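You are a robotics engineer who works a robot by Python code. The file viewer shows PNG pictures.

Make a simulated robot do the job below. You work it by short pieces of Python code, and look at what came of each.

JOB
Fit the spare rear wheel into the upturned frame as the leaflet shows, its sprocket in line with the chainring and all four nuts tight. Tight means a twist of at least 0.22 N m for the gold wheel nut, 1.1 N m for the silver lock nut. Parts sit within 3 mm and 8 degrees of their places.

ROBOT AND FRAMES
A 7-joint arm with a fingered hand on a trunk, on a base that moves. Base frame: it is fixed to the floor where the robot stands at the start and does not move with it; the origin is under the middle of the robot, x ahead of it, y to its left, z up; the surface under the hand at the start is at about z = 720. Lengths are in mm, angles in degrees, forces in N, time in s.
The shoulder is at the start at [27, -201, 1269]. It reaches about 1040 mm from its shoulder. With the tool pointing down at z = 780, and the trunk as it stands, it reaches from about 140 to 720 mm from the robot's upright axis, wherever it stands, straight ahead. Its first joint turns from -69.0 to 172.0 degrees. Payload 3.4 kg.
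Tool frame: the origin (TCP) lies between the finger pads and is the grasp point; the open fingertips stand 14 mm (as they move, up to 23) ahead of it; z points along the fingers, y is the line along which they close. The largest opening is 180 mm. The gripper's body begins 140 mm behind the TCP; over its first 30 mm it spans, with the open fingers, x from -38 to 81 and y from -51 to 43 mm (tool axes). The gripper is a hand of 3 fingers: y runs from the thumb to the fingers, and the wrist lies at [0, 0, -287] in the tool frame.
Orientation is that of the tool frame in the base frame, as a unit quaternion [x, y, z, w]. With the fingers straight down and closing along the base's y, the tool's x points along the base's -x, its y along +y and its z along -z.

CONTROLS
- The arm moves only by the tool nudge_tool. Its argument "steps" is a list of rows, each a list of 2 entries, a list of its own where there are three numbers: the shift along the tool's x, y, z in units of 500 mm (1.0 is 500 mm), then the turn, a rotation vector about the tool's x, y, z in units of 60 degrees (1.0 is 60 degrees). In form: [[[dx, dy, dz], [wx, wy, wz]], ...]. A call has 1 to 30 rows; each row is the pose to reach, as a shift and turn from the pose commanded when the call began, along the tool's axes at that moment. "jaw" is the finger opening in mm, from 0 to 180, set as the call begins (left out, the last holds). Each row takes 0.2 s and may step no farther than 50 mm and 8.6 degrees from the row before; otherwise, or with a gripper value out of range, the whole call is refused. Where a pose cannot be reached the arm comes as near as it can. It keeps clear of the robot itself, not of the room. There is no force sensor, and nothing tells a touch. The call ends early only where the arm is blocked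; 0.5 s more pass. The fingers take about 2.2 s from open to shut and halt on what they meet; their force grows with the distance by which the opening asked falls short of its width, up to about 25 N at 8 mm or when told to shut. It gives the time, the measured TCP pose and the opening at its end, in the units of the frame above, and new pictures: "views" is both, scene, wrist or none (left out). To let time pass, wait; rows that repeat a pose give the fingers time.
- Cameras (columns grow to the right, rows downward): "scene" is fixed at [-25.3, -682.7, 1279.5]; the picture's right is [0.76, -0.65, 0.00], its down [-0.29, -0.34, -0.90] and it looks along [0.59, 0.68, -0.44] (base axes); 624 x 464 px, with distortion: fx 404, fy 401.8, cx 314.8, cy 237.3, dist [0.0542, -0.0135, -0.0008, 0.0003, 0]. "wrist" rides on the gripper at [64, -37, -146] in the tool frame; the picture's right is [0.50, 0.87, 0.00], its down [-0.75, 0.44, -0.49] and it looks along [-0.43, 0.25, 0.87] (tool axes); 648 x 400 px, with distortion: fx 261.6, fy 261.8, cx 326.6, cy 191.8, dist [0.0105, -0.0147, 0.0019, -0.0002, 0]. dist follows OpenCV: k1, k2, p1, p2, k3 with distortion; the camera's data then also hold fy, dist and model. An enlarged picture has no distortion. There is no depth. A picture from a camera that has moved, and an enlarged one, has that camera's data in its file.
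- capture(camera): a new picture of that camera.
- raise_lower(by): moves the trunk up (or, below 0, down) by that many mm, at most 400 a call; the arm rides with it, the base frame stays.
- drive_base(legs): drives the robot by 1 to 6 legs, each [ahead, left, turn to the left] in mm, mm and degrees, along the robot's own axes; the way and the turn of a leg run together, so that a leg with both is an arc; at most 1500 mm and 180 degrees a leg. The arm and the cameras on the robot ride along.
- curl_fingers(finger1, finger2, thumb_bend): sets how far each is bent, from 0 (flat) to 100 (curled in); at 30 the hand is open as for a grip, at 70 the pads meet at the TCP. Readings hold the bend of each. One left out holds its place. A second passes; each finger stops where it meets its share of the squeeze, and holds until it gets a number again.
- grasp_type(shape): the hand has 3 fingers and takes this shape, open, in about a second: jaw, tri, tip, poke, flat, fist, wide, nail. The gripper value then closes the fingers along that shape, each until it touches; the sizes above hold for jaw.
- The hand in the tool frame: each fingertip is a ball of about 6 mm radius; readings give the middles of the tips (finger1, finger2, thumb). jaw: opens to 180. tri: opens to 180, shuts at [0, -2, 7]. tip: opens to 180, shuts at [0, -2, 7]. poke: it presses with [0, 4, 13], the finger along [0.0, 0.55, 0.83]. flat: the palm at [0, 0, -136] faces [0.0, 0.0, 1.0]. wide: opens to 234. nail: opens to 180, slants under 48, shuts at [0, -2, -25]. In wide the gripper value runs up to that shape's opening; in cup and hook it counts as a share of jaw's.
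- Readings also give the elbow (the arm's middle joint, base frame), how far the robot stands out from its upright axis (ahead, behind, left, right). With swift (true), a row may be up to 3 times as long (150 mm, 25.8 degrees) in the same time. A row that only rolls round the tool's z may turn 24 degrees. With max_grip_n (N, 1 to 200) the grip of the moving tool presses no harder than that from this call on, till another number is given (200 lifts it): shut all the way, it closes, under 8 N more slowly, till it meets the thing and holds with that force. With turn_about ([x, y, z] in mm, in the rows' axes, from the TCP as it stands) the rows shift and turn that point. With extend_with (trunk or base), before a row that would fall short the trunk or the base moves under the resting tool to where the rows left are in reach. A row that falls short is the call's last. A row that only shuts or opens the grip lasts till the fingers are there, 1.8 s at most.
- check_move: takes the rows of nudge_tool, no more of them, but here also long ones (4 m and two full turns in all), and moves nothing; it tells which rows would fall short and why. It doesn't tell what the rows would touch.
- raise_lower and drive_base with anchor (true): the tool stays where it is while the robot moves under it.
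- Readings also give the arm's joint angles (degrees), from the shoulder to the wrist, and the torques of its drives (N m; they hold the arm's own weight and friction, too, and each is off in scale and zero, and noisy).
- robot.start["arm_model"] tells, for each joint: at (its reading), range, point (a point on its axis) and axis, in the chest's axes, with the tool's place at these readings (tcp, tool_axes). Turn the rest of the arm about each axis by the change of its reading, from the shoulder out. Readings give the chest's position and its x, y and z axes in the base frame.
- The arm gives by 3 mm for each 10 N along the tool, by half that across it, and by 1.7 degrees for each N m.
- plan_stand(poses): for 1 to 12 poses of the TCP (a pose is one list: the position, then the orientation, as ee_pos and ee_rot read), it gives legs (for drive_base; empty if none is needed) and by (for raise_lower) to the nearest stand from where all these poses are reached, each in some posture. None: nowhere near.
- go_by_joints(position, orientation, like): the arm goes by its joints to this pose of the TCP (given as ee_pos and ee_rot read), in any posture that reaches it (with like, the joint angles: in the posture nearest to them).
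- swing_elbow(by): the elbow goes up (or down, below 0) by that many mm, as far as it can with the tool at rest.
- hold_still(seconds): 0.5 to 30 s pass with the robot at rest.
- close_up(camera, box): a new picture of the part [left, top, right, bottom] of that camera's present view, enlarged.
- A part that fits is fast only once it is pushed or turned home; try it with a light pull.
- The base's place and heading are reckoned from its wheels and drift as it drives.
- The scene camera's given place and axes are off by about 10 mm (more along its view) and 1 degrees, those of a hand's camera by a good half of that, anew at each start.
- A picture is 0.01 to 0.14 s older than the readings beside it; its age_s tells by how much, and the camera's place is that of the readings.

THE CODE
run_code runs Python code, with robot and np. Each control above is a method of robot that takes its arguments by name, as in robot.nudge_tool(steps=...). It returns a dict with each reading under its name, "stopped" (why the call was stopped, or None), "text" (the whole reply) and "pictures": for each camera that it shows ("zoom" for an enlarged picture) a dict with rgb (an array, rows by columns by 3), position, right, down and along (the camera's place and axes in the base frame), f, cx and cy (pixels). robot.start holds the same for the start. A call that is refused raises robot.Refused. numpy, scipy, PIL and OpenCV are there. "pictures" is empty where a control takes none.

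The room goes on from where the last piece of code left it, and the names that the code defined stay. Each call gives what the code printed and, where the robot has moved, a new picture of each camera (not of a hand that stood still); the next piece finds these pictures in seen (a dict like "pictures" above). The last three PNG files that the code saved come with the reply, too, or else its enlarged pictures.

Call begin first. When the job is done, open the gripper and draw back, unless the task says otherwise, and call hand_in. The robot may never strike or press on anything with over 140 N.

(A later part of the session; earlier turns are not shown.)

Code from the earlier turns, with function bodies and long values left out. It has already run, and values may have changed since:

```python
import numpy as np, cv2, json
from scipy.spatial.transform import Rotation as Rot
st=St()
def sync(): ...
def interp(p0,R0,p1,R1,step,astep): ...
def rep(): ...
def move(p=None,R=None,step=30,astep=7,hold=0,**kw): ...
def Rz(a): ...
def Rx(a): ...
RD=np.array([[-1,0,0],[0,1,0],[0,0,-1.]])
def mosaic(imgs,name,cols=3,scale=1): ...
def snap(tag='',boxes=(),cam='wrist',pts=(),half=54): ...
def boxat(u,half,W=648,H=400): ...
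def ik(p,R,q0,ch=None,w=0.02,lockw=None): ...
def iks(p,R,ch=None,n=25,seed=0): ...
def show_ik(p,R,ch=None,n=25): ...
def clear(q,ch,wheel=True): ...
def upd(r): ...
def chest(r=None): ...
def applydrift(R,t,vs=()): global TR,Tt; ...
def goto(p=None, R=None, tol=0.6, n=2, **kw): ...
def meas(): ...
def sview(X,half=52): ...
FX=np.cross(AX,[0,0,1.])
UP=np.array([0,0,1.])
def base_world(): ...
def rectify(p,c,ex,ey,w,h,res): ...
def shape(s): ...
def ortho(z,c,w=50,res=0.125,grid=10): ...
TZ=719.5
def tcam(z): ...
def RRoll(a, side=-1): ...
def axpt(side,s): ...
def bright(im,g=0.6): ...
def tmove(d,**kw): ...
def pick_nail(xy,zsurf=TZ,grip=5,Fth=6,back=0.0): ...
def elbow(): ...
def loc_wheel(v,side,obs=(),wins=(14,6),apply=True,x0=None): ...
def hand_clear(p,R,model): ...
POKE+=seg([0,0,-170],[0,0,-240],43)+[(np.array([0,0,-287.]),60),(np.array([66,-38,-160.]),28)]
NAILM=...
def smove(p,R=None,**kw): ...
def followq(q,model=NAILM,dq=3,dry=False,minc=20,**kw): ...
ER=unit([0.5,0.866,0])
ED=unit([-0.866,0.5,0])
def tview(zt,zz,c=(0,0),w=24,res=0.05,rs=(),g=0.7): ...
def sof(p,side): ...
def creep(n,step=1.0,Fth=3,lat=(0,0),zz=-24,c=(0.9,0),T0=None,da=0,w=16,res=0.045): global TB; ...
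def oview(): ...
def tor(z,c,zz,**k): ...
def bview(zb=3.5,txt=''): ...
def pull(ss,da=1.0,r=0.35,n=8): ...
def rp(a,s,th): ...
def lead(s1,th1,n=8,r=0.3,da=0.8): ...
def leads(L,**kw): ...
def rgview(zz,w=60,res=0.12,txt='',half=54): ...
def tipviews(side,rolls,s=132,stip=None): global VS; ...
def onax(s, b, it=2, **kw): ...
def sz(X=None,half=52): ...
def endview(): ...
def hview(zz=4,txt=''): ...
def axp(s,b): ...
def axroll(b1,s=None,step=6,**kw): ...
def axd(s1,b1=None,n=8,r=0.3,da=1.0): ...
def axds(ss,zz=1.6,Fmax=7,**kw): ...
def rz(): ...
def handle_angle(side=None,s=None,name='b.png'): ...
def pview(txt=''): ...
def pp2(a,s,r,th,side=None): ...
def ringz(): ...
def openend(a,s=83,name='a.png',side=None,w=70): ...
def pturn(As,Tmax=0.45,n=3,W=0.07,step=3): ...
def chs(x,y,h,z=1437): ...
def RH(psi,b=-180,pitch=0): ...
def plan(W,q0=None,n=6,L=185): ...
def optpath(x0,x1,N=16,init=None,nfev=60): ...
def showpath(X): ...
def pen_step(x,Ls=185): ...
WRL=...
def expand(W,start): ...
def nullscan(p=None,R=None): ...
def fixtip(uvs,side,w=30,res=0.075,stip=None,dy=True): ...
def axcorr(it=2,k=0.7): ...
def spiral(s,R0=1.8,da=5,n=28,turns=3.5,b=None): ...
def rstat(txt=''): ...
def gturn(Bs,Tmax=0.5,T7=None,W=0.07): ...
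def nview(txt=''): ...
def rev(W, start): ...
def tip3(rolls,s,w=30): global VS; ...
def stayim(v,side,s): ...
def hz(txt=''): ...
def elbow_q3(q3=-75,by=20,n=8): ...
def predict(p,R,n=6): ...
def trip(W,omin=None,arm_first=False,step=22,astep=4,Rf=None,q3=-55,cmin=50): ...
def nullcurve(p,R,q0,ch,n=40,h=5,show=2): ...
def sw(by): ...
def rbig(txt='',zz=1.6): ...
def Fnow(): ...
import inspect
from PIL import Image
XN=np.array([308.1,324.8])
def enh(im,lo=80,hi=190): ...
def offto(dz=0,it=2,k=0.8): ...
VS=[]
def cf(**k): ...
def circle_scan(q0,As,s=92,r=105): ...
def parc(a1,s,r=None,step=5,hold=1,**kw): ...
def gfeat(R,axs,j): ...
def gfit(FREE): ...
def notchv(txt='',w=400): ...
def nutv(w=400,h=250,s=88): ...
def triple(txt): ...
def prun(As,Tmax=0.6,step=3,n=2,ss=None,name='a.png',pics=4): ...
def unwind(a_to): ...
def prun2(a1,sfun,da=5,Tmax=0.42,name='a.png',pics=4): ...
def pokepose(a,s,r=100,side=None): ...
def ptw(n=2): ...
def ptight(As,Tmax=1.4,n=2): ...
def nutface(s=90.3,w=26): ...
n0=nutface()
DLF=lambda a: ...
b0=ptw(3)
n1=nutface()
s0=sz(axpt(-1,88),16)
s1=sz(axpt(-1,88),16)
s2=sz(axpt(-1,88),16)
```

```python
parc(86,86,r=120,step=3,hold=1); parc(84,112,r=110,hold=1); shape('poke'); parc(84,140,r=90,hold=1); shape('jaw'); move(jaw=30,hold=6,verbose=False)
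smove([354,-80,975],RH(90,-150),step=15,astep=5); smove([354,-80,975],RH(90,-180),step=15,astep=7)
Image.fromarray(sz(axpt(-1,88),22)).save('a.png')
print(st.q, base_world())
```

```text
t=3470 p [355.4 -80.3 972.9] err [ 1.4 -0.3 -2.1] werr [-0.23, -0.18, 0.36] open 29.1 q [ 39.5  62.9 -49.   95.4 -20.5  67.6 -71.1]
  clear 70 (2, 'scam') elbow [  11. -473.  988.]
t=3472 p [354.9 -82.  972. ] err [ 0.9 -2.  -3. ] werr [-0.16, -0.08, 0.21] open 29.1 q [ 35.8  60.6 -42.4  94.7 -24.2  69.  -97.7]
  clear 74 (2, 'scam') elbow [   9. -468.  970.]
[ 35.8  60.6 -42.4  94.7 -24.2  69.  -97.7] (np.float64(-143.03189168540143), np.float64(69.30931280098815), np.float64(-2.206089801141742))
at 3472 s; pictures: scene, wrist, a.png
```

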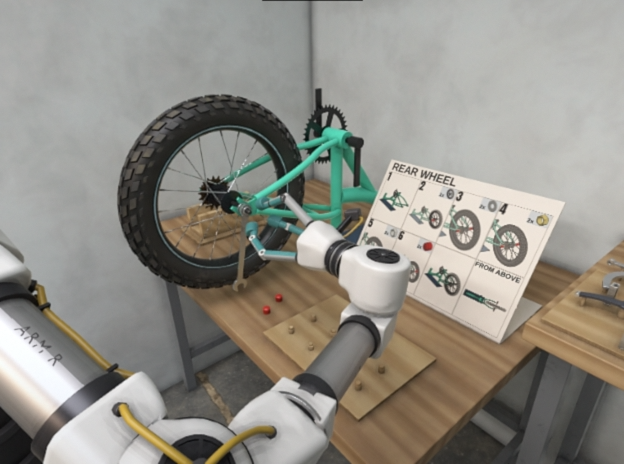

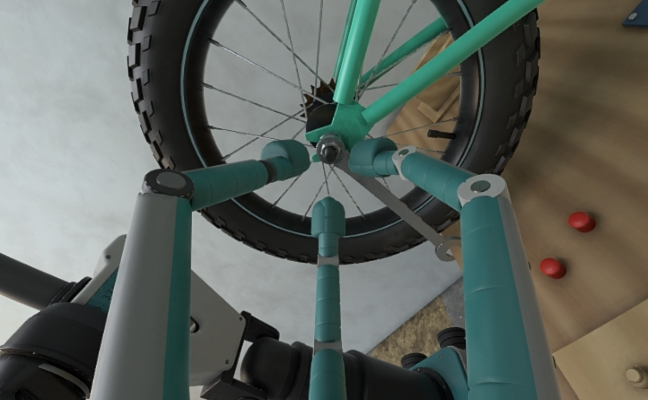

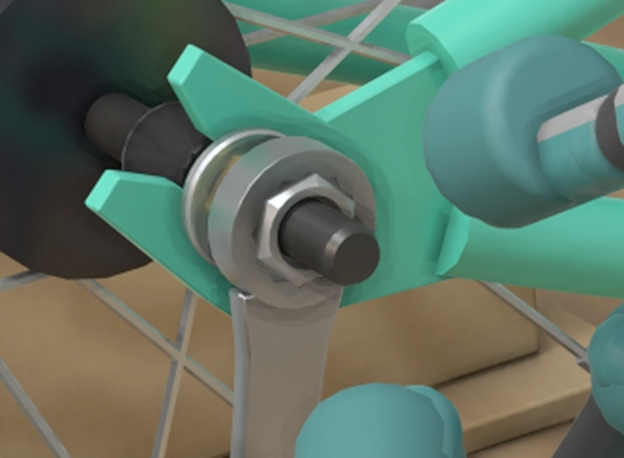

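```python
elbow_q3(-52,by=15)
upd(robot.raise_lower(by=290)); sync(); rep(); print(clear(st.q,chest()),elbow())
trip(WRL[:4])
```

```text
elbow [  15. -479. 1009.] [  45.   65.  -57.   96.  -16.   66. -105.] 68
t=3477 p [ 355.6  -81.4 1260.8] err [0. 0. 0.] werr [0.0, 0.0, 0.0] open 29.1 q [ 29.3  50.1 -33.3  85.2 -34.7  76.1 -90.5]
(np.float64(104.51461949098027), (2, 'scam')) [   3.7 -424.5 1222. ]
  elbow [   8. -464. 1293.] [  44.   61.  -61.   89.  -16.   69. -104.] 79
base [-143   69   -2] [ 355  -83 1263] [  44   61  -61   89  -16   69 -104] clr 79 (2, 'scam') open 29.1
arm [-143   69   -2] [ 301  -59 1342] [ 50  63 -60  96 -17  73 -95] clr 81 (2, 'scam') open 29.1
base [-172   84   10] [ 300  -60 1342] [  37   80  -54  100   -6   73 -105] clr 83 (2, 'scam') open 29.1
arm [-172   84   10] [ 229  -28 1367] [ 42  75 -53 103 -13  82 -97] clr 101 (2, 'scam') open 29.1
  elbow [  38. -460. 1370.] [  49.   76.  -62.  103.  -10.   81. -100.] 99
base [-187  103   24] [ 234  -37 1365] [  40  103  -68  109    4   85 -119] clr 199 (2, 'scam') open 29.1
arm [-187  103   24] [ 183   26 1370] [  44   85  -59  107   -9   91 -104] clr 183 (4, 'wheel') open 29.1
base [-199  131   40] [ 181   26 1371] [  39  116  -77  112    1   97 -129] clr 184 (4, 'wheel') open 29.1
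arm [-199  131   40] [ 180  142 1355] [  42   82  -59  103  -12   97 -103] clr 115 (4, 'wheel') open 29.1
at 3503 s; pictures: scene, wrist
```

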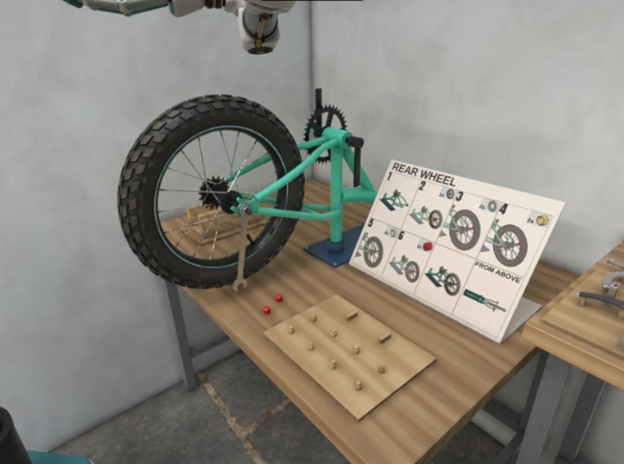

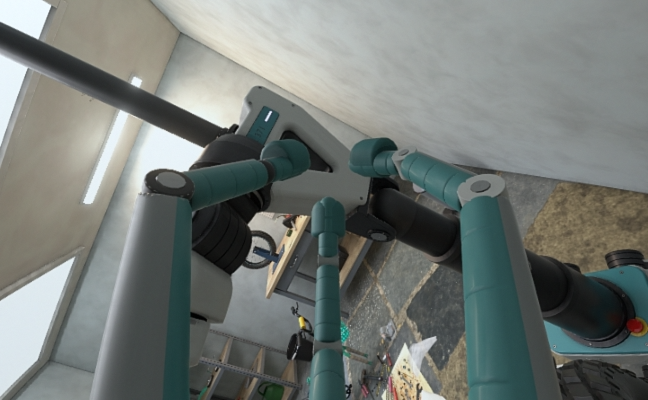

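```python
trip(WRL[4:7])
```

```text
base [-182  151   56] [ 182  141 1354] [  35  115  -76  115   -3   98 -130] clr 115 (4, 'wheel') open 29.1
arm [-182  151   56] [ 173  249 1284] [  37   82  -63  101  -16   98 -109] clr 81 (3, 'wheel') open 29.1
base [-181  171   68] [ 175  248 1283] [  28  106  -74  110   -8   96 -132] clr 111 (4, 'wheel') open 29.1
arm [-181  171   68] [ 165  280 1175] [  28   83  -70   94  -22  101 -124] clr 63 (3, 'wheel') open 29.1
base [-168  186   80] [ 168  278 1174] [  17  100  -81  103  -14   94 -146] clr 120 (3, 'wheel') open 29.1
arm [-168  191   80] [ 176  265 1092] [  18   84  -77   87  -29  103 -139] clr 85 (2, 'wheel') open 29.1
at 3521 s; pictures: scene, wrist
```

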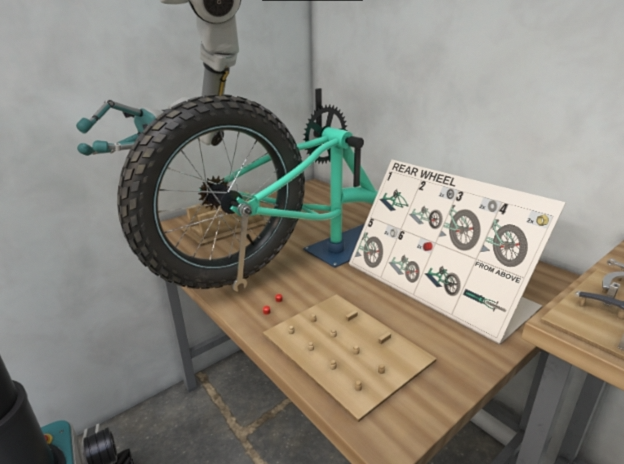

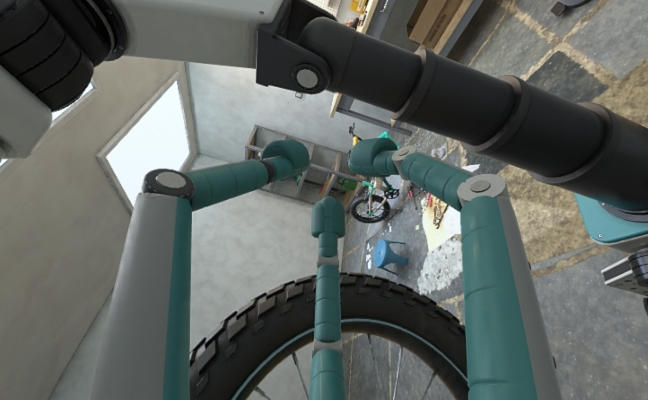

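```python
trip([(-160,207,90,205,240,1035,228,-164)])
trip([(-144,218,98,205,240,1035,228,-164)])
elbow_q3(-96,by=7,n=4)
trip([(-144,218,98,255,222,1000,253,-158)])
SIDE=1; STL=102.8
v=snap('L'); print(loc_wheel(v,1,wins=(20,10,6))); print(base_world(),st.p,clear(st.q,chest()))
```

```text
base [-164  202   90] [ 174  263 1093] [   8   94  -85   94  -21   95 -155] clr 110 (4, 'frame') open 29.1
arm [-159  202   90] [ 206  242 1034] [  15   79  -79   80  -47  108 -145] clr 107 (2, 'wheel') open 29.1
base [-144  220   98] [ 208  240 1032] [   6   86  -83   87  -40   97 -153] clr 124 (3, 'wall') open 29.1
arm [-144  220   98] [ 205  241 1036] [   6   86  -83   88  -40   96 -153] clr 124 (3, 'wall') open 29.1
  elbow [ 429.  333. 1374.] [  14.   86.  -92.   88.  -39.   96. -154.] 124
base [-144  220   98] [ 202  240 1035] [  14   86  -92   88  -39   96 -154] clr 124 (3, 'wall') open 29.1
arm [-144  220   98] [258 222 999] [  24   77  -95   82  -61  104 -145] clr 81 (3, 'wall') open 29.1
loc_wheel [-3.11, 12.25, 0.82, 0.17] 142 med 0.04 []
[-3.1 12.3  0.8  0.2]
(np.float64(-147.7426157302357), np.float64(225.36922431191994), np.float64(98.71611374360299)) [254.7 232.9 999.5] (np.float64(68.83395436138744), (3, 'wall'))
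at 3534 s; pictures: scene, wrist
```

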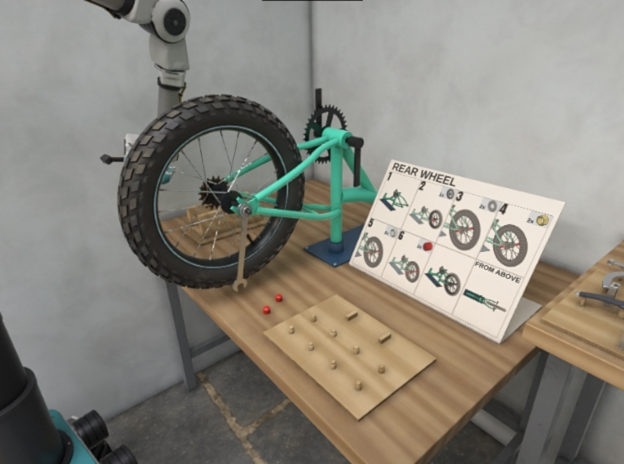

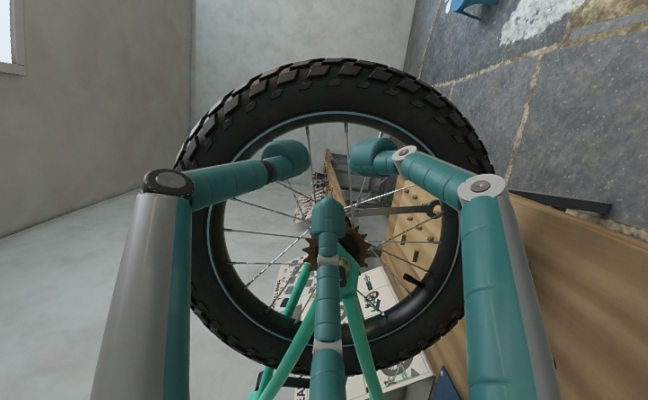

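```python
RC=np.zeros(3); st.off=np.array([3.,0.3,-0.6])
p,R=axp(145,-158); print(predict(p,R)); smove(p,R,step=15,astep=4,hold=1,jaw=50); st.s,st.b=145,-158
axroll(-158,130); tip3((-150,-40,70),130); print(clear(st.q,chest()))
```

```text
((np.float64(63.43682486581406), (3, 'wall')), array([  25.9,   72.8,  -97.9,   68.7,  -78.6,  109.1, -158.9]), np.float64(0.0007513146564197194))
t=3536 p [364.7 224.9 969.4] err [2.2 2.4 0.5] werr [0.23, -0.35, -0.17] open 49.3 q [  25.    73.6  -96.3   69.9  -78.9  109.1 -157.8]
  clear 65 (3, 'wall') elbow [ 392.  383. 1309.]
[  24.   74.  -97.   72.  -79.  107. -150.] False
[  27.   75. -101.   72.  -78.  106.  -40.] False
[  30.   75. -105.   72.  -76.  106.   70.] False
(np.float64(81.32840326873333), (3, 'wall'))
at 3542 s; pictures: scene, wrist, a.png
```

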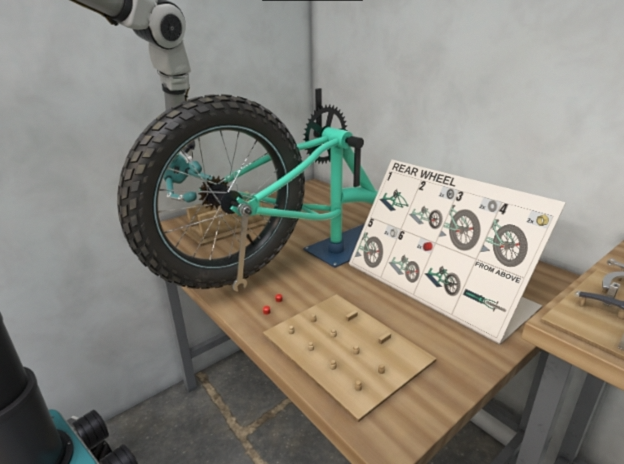

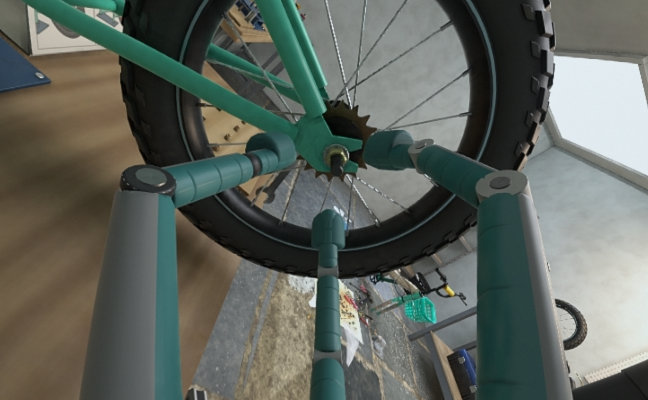

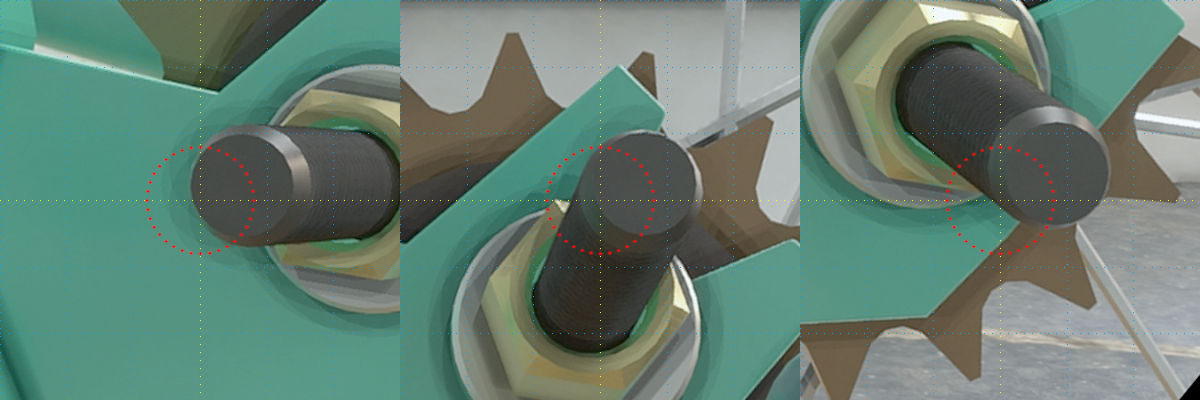

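```python
d=fixtip([(242,185),(245,181),(255,173)],1,stip=STL+2); applydrift(np.eye(3),d,VS)
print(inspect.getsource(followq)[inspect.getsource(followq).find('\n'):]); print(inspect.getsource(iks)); print(RD)
for yaw in (0,60,120,180,240,300):
    print('yaw',yaw); show_ik(np.array([XN[0],XN[1],TZ-19+20]),Rz(yaw)@RD,n=12)
```

```text
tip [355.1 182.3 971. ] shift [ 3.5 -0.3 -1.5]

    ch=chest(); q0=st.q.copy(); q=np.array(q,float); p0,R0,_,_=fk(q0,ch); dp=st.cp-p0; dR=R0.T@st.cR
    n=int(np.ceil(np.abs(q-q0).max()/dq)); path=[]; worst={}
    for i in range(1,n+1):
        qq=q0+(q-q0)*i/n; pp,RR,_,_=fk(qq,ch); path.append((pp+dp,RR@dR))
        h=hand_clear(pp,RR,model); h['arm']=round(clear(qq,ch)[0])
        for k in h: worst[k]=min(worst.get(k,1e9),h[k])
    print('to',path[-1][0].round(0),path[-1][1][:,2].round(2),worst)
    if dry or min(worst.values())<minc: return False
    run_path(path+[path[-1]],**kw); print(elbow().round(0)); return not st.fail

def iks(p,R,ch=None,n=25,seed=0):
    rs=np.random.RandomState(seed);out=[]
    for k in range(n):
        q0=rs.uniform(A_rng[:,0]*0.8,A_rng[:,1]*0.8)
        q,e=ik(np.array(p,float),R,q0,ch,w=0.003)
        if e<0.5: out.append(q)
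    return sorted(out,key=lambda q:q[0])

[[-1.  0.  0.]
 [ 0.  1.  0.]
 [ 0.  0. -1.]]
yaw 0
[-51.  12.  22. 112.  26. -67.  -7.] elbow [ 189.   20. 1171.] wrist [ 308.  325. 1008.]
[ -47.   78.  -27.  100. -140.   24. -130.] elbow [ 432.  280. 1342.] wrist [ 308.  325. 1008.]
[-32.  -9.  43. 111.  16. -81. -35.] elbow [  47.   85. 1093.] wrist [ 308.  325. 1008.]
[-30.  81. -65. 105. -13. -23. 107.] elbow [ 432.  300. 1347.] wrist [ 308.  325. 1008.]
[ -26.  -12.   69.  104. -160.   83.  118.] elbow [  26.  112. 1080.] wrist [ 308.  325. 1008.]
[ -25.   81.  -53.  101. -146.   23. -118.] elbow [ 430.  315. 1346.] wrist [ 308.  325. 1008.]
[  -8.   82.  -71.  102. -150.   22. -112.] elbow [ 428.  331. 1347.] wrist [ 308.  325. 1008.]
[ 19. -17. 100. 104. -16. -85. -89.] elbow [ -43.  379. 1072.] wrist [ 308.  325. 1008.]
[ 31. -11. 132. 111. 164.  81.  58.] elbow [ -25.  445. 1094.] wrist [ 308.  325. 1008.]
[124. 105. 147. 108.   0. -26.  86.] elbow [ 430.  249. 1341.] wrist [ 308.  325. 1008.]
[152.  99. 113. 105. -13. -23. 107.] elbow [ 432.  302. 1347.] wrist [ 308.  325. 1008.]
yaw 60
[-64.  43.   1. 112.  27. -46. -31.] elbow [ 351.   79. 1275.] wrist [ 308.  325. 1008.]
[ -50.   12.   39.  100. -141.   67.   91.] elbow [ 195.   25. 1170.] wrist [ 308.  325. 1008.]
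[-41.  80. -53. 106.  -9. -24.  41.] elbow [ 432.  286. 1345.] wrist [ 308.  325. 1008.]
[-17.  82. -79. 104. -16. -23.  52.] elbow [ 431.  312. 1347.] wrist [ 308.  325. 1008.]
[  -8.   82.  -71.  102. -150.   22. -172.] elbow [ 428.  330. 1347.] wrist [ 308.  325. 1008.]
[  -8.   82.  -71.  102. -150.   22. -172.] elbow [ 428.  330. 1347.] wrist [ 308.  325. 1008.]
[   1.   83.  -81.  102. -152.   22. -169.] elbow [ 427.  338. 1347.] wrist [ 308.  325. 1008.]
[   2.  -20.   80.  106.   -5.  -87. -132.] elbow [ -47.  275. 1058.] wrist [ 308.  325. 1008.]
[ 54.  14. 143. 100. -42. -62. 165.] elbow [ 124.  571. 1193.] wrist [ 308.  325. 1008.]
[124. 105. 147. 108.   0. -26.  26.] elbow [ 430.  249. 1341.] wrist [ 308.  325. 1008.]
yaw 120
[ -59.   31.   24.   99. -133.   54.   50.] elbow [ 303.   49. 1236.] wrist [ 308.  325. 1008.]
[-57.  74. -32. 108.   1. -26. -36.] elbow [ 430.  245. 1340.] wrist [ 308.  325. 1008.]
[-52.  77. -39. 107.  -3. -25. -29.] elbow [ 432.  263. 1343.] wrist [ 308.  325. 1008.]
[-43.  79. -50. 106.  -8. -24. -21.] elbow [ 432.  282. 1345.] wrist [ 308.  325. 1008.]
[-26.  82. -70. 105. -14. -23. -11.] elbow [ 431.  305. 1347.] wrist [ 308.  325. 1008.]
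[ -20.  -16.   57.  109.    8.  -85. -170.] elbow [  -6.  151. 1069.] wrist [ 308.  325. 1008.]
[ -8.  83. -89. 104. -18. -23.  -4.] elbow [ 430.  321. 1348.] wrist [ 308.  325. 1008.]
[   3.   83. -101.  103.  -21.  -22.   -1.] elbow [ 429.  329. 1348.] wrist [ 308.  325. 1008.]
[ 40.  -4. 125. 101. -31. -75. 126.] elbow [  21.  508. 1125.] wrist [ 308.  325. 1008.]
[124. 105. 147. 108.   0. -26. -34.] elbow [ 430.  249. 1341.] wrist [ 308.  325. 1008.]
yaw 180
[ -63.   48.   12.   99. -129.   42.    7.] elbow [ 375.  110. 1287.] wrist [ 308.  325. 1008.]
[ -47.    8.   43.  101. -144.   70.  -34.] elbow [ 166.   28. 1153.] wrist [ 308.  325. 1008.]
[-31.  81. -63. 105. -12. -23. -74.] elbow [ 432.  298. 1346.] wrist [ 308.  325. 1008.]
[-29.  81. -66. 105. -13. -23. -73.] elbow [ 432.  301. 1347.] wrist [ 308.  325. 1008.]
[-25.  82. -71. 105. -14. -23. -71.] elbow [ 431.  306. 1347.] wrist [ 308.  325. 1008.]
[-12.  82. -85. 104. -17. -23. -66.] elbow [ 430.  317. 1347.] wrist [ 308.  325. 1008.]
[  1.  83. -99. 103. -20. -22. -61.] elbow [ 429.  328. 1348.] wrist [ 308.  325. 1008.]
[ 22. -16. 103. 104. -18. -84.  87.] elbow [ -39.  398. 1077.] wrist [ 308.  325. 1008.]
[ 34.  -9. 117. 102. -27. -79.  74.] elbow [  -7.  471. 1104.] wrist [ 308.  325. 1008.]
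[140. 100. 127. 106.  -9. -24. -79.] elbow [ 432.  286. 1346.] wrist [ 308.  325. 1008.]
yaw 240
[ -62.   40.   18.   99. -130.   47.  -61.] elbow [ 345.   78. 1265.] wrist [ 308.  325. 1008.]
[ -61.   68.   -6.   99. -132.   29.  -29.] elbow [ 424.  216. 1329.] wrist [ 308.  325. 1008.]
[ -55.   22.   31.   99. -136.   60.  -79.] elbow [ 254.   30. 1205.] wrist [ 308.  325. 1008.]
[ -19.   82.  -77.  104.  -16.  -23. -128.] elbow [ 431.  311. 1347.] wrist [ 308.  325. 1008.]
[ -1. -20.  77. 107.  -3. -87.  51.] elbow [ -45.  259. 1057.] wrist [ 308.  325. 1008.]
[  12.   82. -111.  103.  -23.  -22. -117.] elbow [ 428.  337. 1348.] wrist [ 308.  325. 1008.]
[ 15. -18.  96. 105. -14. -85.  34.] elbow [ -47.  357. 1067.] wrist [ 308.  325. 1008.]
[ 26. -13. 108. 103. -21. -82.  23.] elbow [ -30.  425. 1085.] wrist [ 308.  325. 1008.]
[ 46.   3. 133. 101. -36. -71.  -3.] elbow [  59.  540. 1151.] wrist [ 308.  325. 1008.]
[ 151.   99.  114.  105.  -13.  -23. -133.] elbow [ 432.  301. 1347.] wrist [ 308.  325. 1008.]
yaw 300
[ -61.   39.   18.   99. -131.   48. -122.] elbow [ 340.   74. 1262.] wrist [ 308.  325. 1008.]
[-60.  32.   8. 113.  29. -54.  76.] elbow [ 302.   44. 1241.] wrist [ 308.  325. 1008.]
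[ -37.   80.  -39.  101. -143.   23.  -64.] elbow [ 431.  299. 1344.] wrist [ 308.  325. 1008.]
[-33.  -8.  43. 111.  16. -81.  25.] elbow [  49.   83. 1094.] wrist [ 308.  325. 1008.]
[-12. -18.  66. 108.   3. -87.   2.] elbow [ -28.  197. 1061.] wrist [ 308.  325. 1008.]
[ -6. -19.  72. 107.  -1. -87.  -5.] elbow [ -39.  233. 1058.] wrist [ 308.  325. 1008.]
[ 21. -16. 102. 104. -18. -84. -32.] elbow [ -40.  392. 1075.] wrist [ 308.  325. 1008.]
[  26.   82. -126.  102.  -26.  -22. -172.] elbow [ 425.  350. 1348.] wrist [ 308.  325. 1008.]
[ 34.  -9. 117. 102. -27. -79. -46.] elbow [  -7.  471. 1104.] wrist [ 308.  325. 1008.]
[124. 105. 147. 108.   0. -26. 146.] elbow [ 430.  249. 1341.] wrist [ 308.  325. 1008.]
at 3542 s; pictures: none, as the robot has not moved
```

```python
RN=Rz(-150)@RD
for b in range(-180,181,30):
    if np.degrees(Rot.from_matrix((Rx(90)@RRoll(b,1)).T@RN).magnitude())<5: print('b',b); bN=b
def simpath(W,q=None,p0=None,R0=None,model=NAILM):
    q=st.q.copy() if q is None else q; ch=chest(); p0=st.cp if p0 is None else p0; R0=st.cR if R0 is None else R0
    for p,R in W:
        w=(1e9,); em=0; hw={}
        for pp,RR in interp(p0,R0,np.array(p,float),R,10,4):
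            q,e=ik(pp,RR,q,ch); c=clear(q,ch); em=max(em,e); w=min(w,c,key=lambda c:c[0])
            for k,x in hand_clear(pp,RR,model).items(): hw[k]=min(hw.get(k,1e9),x)
        print(np.round(p),q.round(0),'e%.1f'%em,round(w[0]),w[1],hw); p0,R0=np.array(p,float),R
    return q
WB=[(axpt(1,135),RRoll(bN,1)),([345,235,935],Rx(25)@RRoll(bN,1)),([325,270,860],Rx(55)@RRoll(bN,1)),([312,310,790],Rx(78)@RRoll(bN,1)),([308,325,750],RN),([308,325,700],RN)]
simpath(WB)
```

```text
b -30
[359. 212. 969.] [  28.   74. -102.   72.  -77.  107.  -29.] e0.0 76 (3, 'wall') {'tire': 172, 'table': 156, 'axle': 36, 'stays': 69, 'stand': 76}
[345 235 935] [ 31.  86. -98.  90. -81.  87. -23.] e0.0 71 (3, 'wall') {'tire': 182, 'table': 161, 'axle': 43, 'stays': 77, 'stand': 81}
[325 270 860] [  30.   94. -100.  102.  -90.   54.  -16.] e0.0 83 (3, 'wall') {'tire': 169, 'table': 139, 'axle': 54, 'stays': 93, 'stand': 108}
[312 310 790] [  27.   91. -104.  105. -112.   27.    3.] e0.0 113 (4, 'stand') {'tire': 150, 'table': 87, 'axle': 83, 'stays': 116, 'stand': 56}
[308 325 750] [  23.   86. -103.  107. -154.   23.   45.] e0.0 91 (4, 'stand') {'tire': 139, 'table': 48, 'axle': 94, 'stays': 133, 'stand': 36}
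[308 325 700] [  21.   79. -103.   99. -157.   21.   50.] e0.0 59 (4, 'stand') {'tire': 139, 'table': -2, 'axle': 80, 'stays': 120, 'stand': 28}
at 3542 s; pictures: none, as the robot has not moved
```

```python
axroll(-30,135,step=18); shape('nail'); move(jaw=27,hold=8,verbose=False)
for p,R in WB[1:4]: smove(p,R,step=18,astep=4)
smove([308,325,745],RN,step=10,astep=2,hold=2)
v=snap('n',pts=[[308,325,TZ+8]],half=40)
Image.fromarray(ortho(v['zc'][0],[308,325,TZ+8],50,0.08,5)).save('a.png')
```

```text
Traceback (most recent call last):
  File "code432", line 1, in <module>
    axroll(-30,135,step=18); shape('nail'); move(jaw=27,hold=8,verbose=False)
    ~~~~~~^^^^^^^^^^^^^^^^^
  File "code271", line 7, in axroll
    run_path(path+[path[-1]]*2,verbose=False,**kw); st.b=b1; st.s=s
    ~~~~~~~~^^^^^^^^^^^^^^^^^^^^^^^^^^^^^^^^^^^^^^
  File "code65", line 10, in run_path
    r=upd(robot.nudge_tool(steps=rows_for(seg),**kw))
          ~~~~~~~~~~~~~~~~^^^^^^^^^^^^^^^^^^^^^^^^^^
Refused: row 1 steps farther than a row can; nothing moved
at 3542 s; pictures: scene, wrist
```

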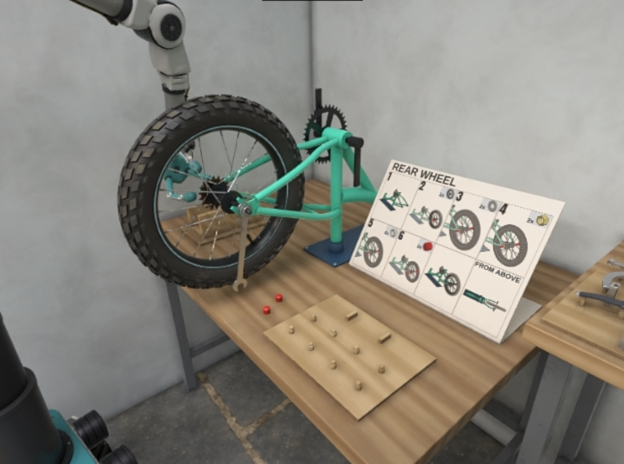

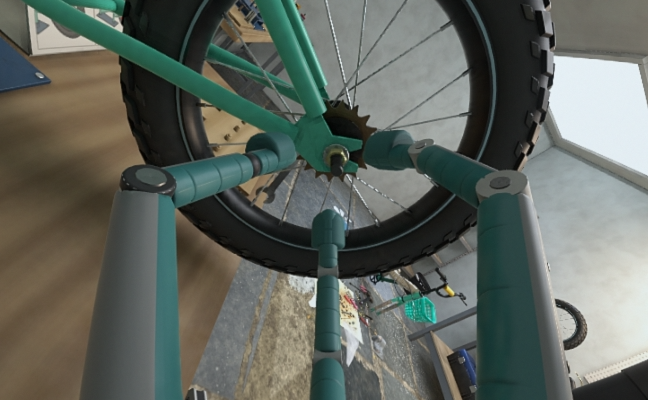

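```python
axroll(-30,135,step=8); shape('nail'); move(jaw=27,hold=8,verbose=False)
for p,R in WB[1:4]: smove(p,R,step=18,astep=4)
smove([308,325,745],RN,step=10,astep=2,hold=2)
v=snap('n',pts=[[308,325,TZ+8]],half=40)
Image.fromarray(ortho(v['zc'][0],[308,325,TZ+8],50,0.08,5)).save('a.png')
```

```text
t=3553 p [349.6 235.3 935.8] err [4.6 0.3 0.8] werr [-0.12, -0.32, 0.06] open 27.3 q [ 31.3  86.6 -98.4  90.2 -80.9  87.  -22.5]
  clear 82 (3, 'wall') elbow [ 425.  356. 1382.]
t=3555 p [327.3 270.2 862.7] err [2.3 0.2 2.7] werr [0.33, -0.24, 0.06] open 27.3 q [ 28.8  94.5 -99.1 103.5 -90.2  53.6 -15.4]
  clear 143 (3, 'wall') elbow [ 431.  330. 1427.]
t=3557 p [315.5 311.4 791.3] err [3.5 1.4 1.3] werr [-0.06, -0.23, -0.22] open 27.3 q [  25.5   91.9 -102.5  105.1 -112.1   26.9    4.1]
  clear 116 (4, 'stand') elbow [ 429.  335. 1409.]
t=3559 p [312.1 326.4 746.4] err [4.1 1.4 1.4] werr [0.11, 0.03, -0.17] open 27.3 q [  21.3   86.2 -101.7  107.2 -155.2   23.1   46.6]
  clear 90 (4, 'stand') elbow [ 426.  351. 1375.]
at 3559 s; pictures: scene, wrist, a.png
```

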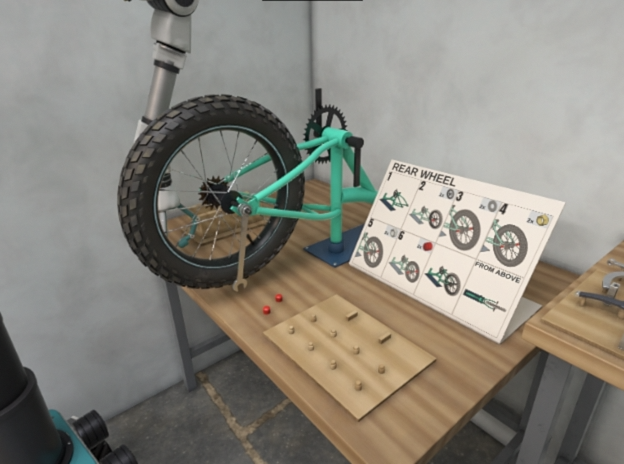

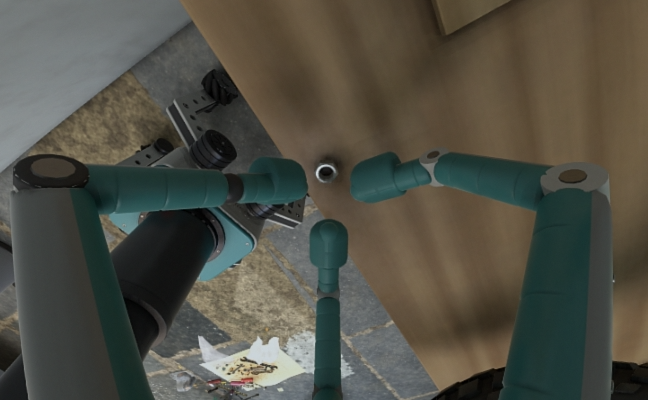

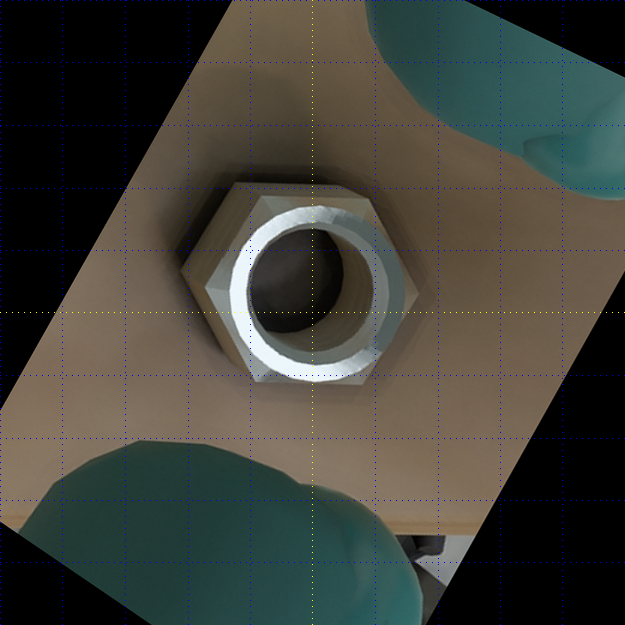

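```python
goto([309.6,324.6,712],RN,step=8); p=meas()[0]; print(p, st.q.round(0))
def nutcheck(ztop):
    p=meas()[0]; zz=(p[2]-ztop)-2
    z=robot.close_up(camera='wrist',box=[int(round(x)) for x in boxat((329,195),44)])['pictures']['zoom']
    return tview(tcam(z),zz,(0.85,0),36,0.06,rs=(7,))
Image.fromarray(nutcheck(TZ+8)).save('a.png')
```

```text
t=3561 p [311.1 326.3 712.3] err [4.5 1.9 1.5] werr [0.11, 0.03, -0.17] open 27.3 q [  19.1   81.  -100.8  101.9 -157.9   22.5   50. ]
[310.7 326.5 712.2] [  19.   81. -101.  102. -158.   22.   50.]
at 3561 s; pictures: scene, wrist, a.png
```

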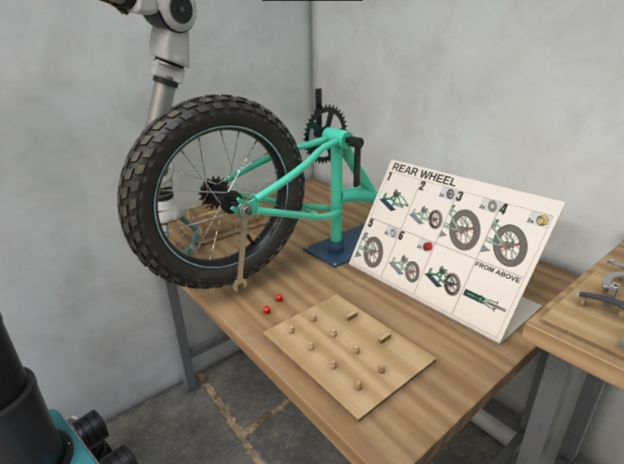

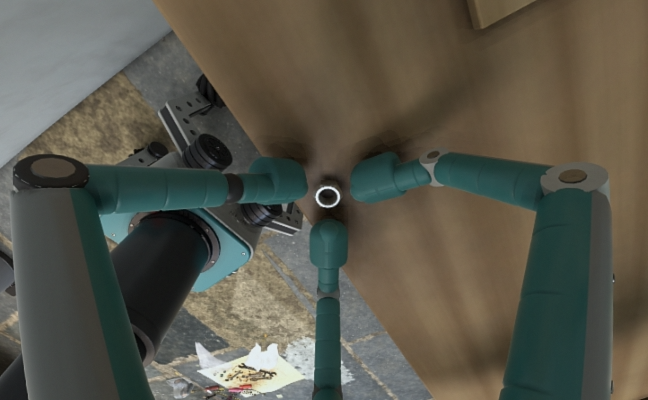

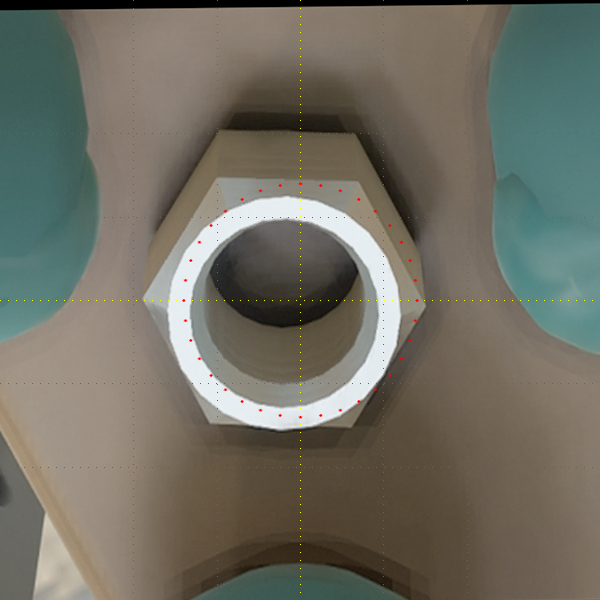

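```python
p=meas()[0]+st.R@(ER*-1.0+ED*0.8); print(p)
pick_nail(p[:2],TZ)
move(jaw=0,max_grip_n=8,hold=4,verbose=False); print(st.r['fingertips'],st.r['opening'])
z=robot.close_up(camera='wrist',box=[int(round(x)) for x in boxat((329,200),44)])['pictures']['zoom']
Image.fromarray(tview(tcam(z),-29,(0.85,0),36,0.06,rs=(7,))).save('b.png')
```

```text
[309.4 326.3 712.2]
t=3563 p [309.8 326.1 706.4] err [3.8 1.5 0.7] werr [0.28, -0.16, -0.17] open 27.3 q [  22.    79.7 -104.3  100.8 -159.    22.2   51.8]
[(-703.6, 0.5), (-701.3, -0.7), (-702.2, 1.0), (-701.9, 3.1), (-701.8, 0.3), (-701.6, 3.9), (-701.7, 7.1)]
t=3571 p [309.3 325.1 700.1] err [3.3 0.5 2.9] werr [0.03, -0.11, -0.17] open 14.1 q [  21.2   78.7 -103.8   99.6 -159.7   21.9   52.6]
t=3572 p [309.7 325.8 713.1] err [ 3.7  1.2 -0.1] werr [0.03, -0.11, -0.17] open 13.7 q [  21.8   81.  -103.7  102.1 -158.5   22.6   51. ]
[[10.4, 5.7, -25.7], [-11.6, 5.7, -25.7], [-0.6, -12.1, -26.6]]
[[9.8, 5.3, -25.2], [-9.1, 6.1, -25.7], [0.3, -12.2, -26.9]] 13.0
at 3573 s; pictures: scene, wrist, a.png, b.png
```

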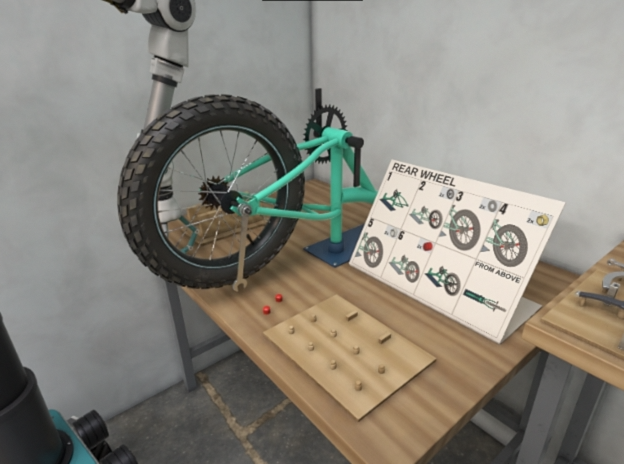

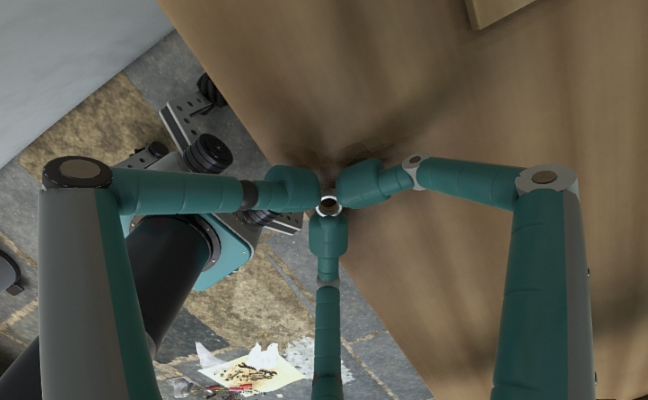

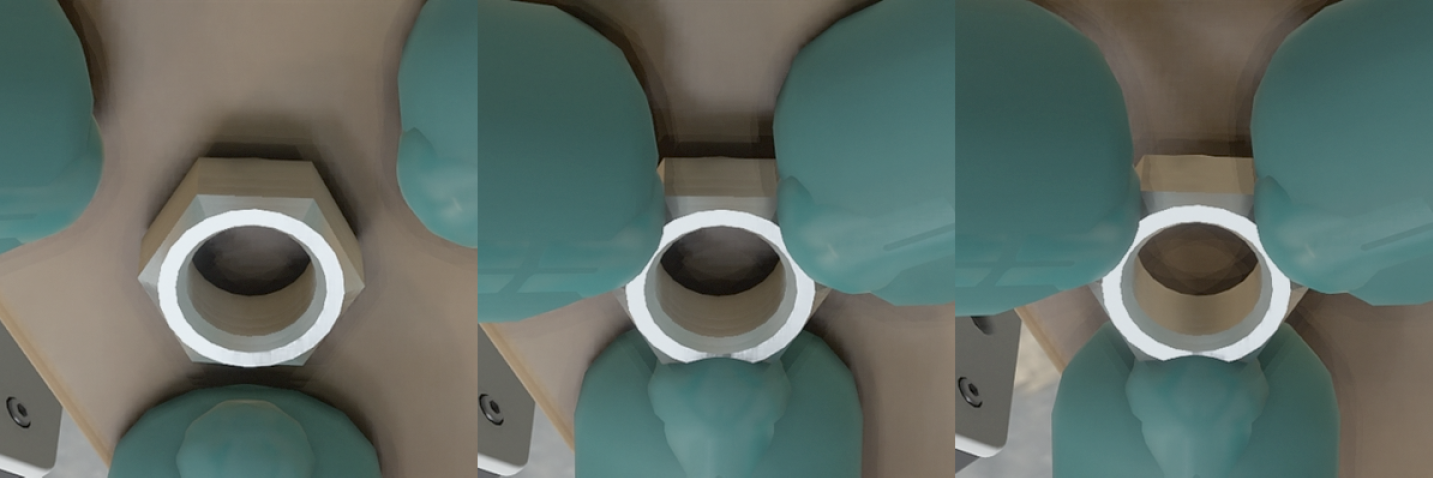

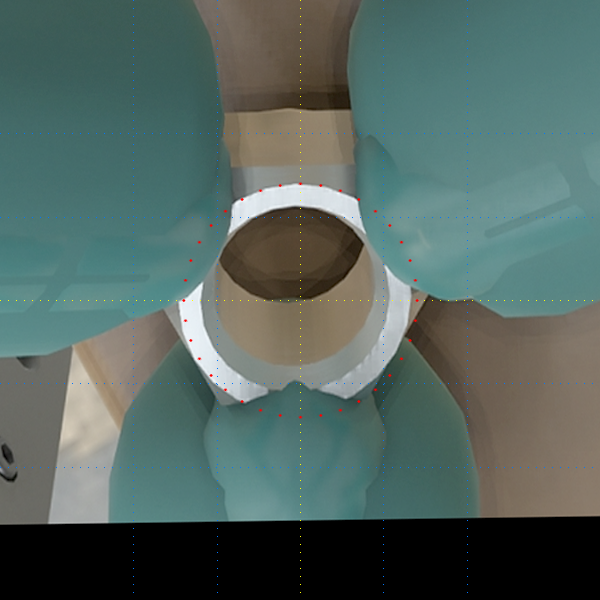

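```python
smove([308,325,750],RN,step=10,astep=2)
for p,R in WB[3:0:-1]: smove(p,R,step=15,astep=3)
st.off=np.array([-3.5,0,-1.0])
smove(axpt(1,120)+st.off,RRoll(-30,1),step=12,astep=3,hold=1); onax(95,-30)
print(st.r['opening'])
z=robot.close_up(camera='wrist',box=[int(round(x)) for x in boxat((329,190),50)])['pictures']['zoom']
s=sof(meas()[0],1); print(s)
mosaic([tview(tcam(z),-29,(0.85,0),30,0.06,rs=(7,)),tview(tcam(z),s-102.8-2,(0.85,0),30,0.06,rs=(4,))],'a.png',2,1)
```

```text
t=3575 p [310.7 325.7 752.2] err [2.7 0.7 2.2] werr [0.17, -0.19, -0.17] open 13.0 q [  23.1   86.7 -103.3  108.1 -155.4   23.7   46.9]
  clear 94 (4, 'stand') elbow [ 426.  349. 1378.]
t=3577 p [315.9 309.4 790.9] err [ 3.9 -0.6  0.9] werr [0.08, -0.29, 0.04] open 12.5 q [  26.3   91.7 -103.7  104.9 -112.5   26.4    4.1]
  clear 115 (4, 'stand') elbow [ 431.  334. 1412.]
t=3580 p [328.5 271.6 861.5] err [3.5 1.6 1.5] werr [0.19, -0.2, -0.07] open 12.6 q [ 28.   93.9 -98.5 102.7 -89.9  53.6 -15.7]
  clear 142 (3, 'wall') elbow [ 429.  333. 1425.]
t=3582 p [345.8 236.5 936.9] err [0.8 1.5 1.9] werr [0.07, -0.1, -0.12] open 12.7 q [ 28.6  86.3 -95.5  90.1 -80.8  87.1 -22.3]
  clear 81 (3, 'wall') elbow [ 422.  358. 1384.]
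t=3584 p [357.7 198.5 969.7] err [2.2 1.3 1.2] werr [0.12, -0.34, -0.12] open 12.5 q [  28.5   74.8 -104.1   74.1  -76.3  104.6  -27.7]
  clear 91 (3, 'wall') elbow [ 405.  385. 1315.]
s 94.5 err [-0.1 -0.5  1.6] off [-0.9 -1.1 -0.7] q7 -27
12.7
94.11532717843448
at 3587 s; pictures: scene, wrist, a.png
```

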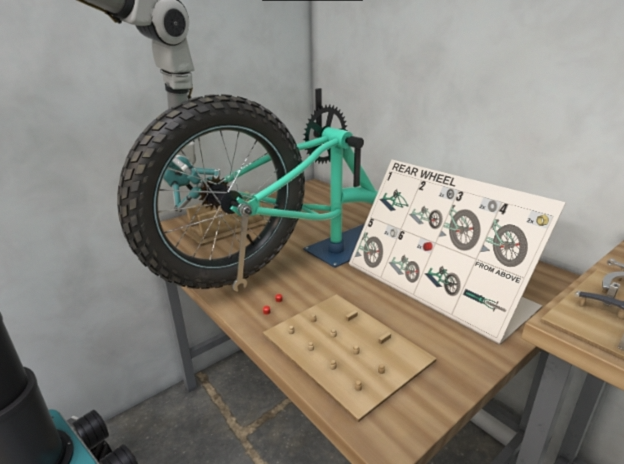

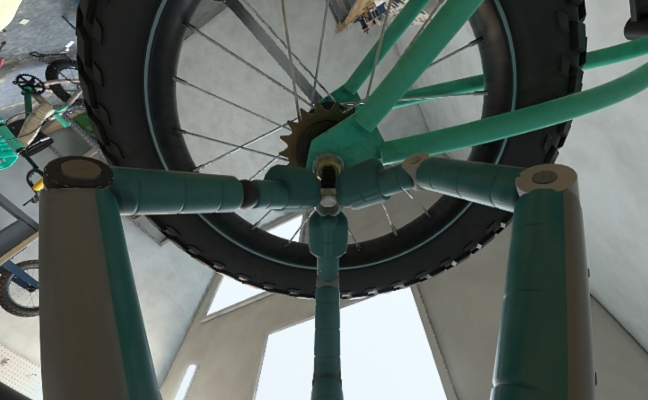

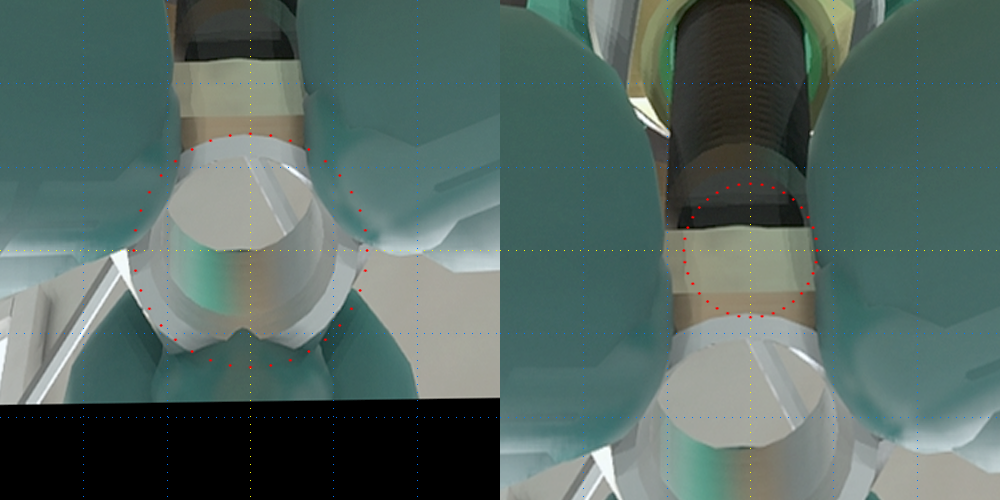

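```python
tmove([0,0,6],step=3,hold=1,verbose=False)
creep(8,step=1.5,Fth=3,zz=-29,c=(0.3,0))
```

```text
[(89.1, 86.3, 0.3), (86.1, 84.8, 0.4), (85.2, 83.3, 0.8), (83.1, 81.8, 0.9), (81.5, 80.3, 2.9), (81.1, 78.8, 2.4), (78.2, 77.3, 2.4), (76.5, 75.8, 3.9)]
at 3594 s; pictures: scene, wrist, a.png
```

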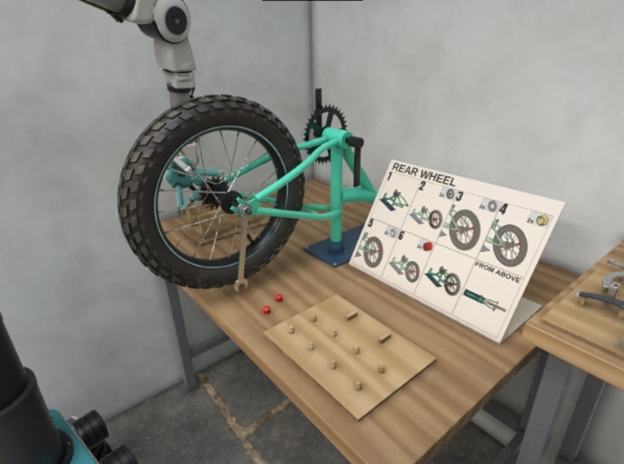

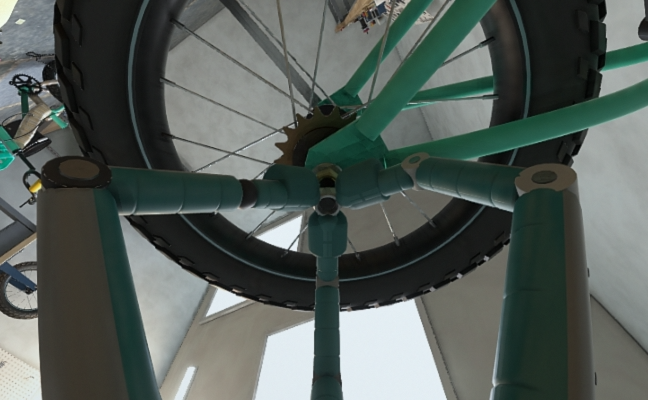

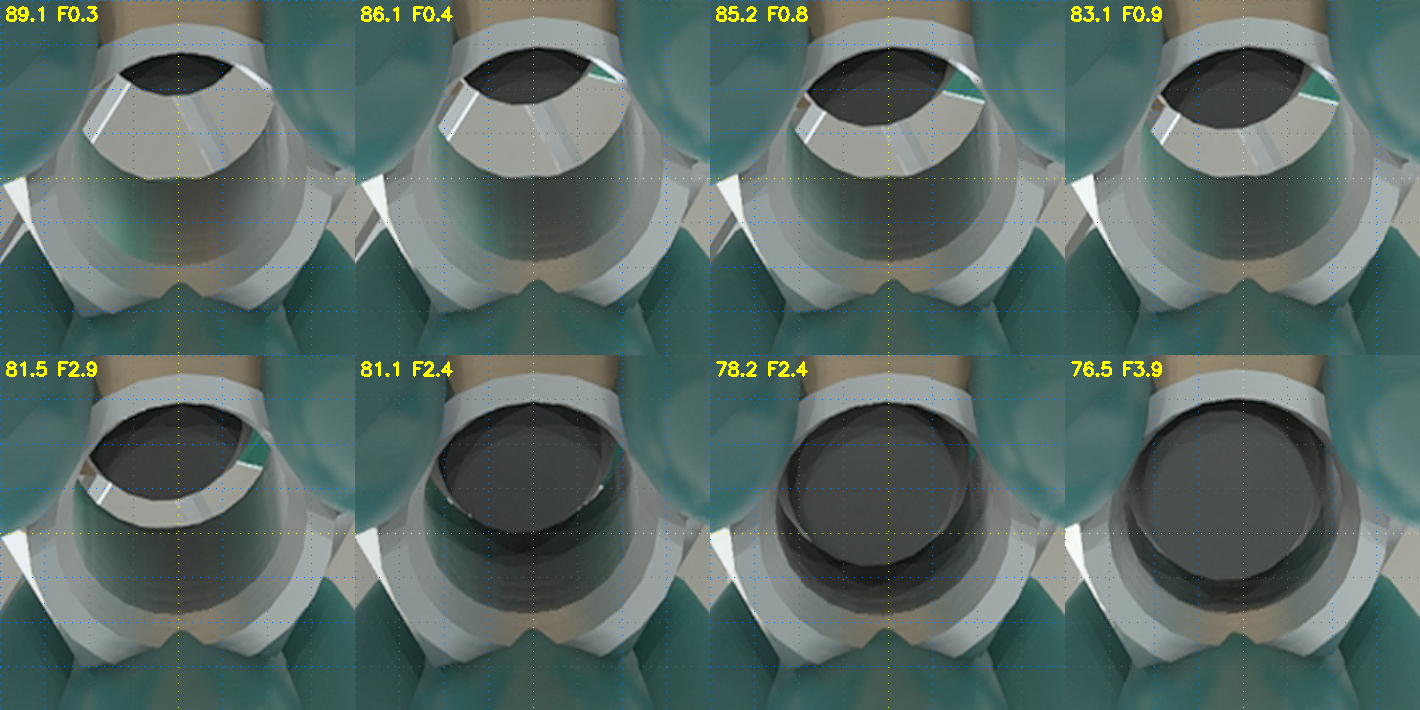

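```python
creep(8,step=1.3,Fth=7,zz=-29,c=(0.3,0),T0=1)
```

```text
[(75.3, 74.5, 2.2), (75.3, 73.2, 3.0), (72.7, 71.9, 3.4), (71.5, 70.6, 2.4), (70.1, 69.3, 2.2), (67.5, 68.0, 2.0), (68.0, 66.7, 1.7), (67.9, 65.4, 3.6)]
at 3598 s; pictures: scene, wrist, a.png
```

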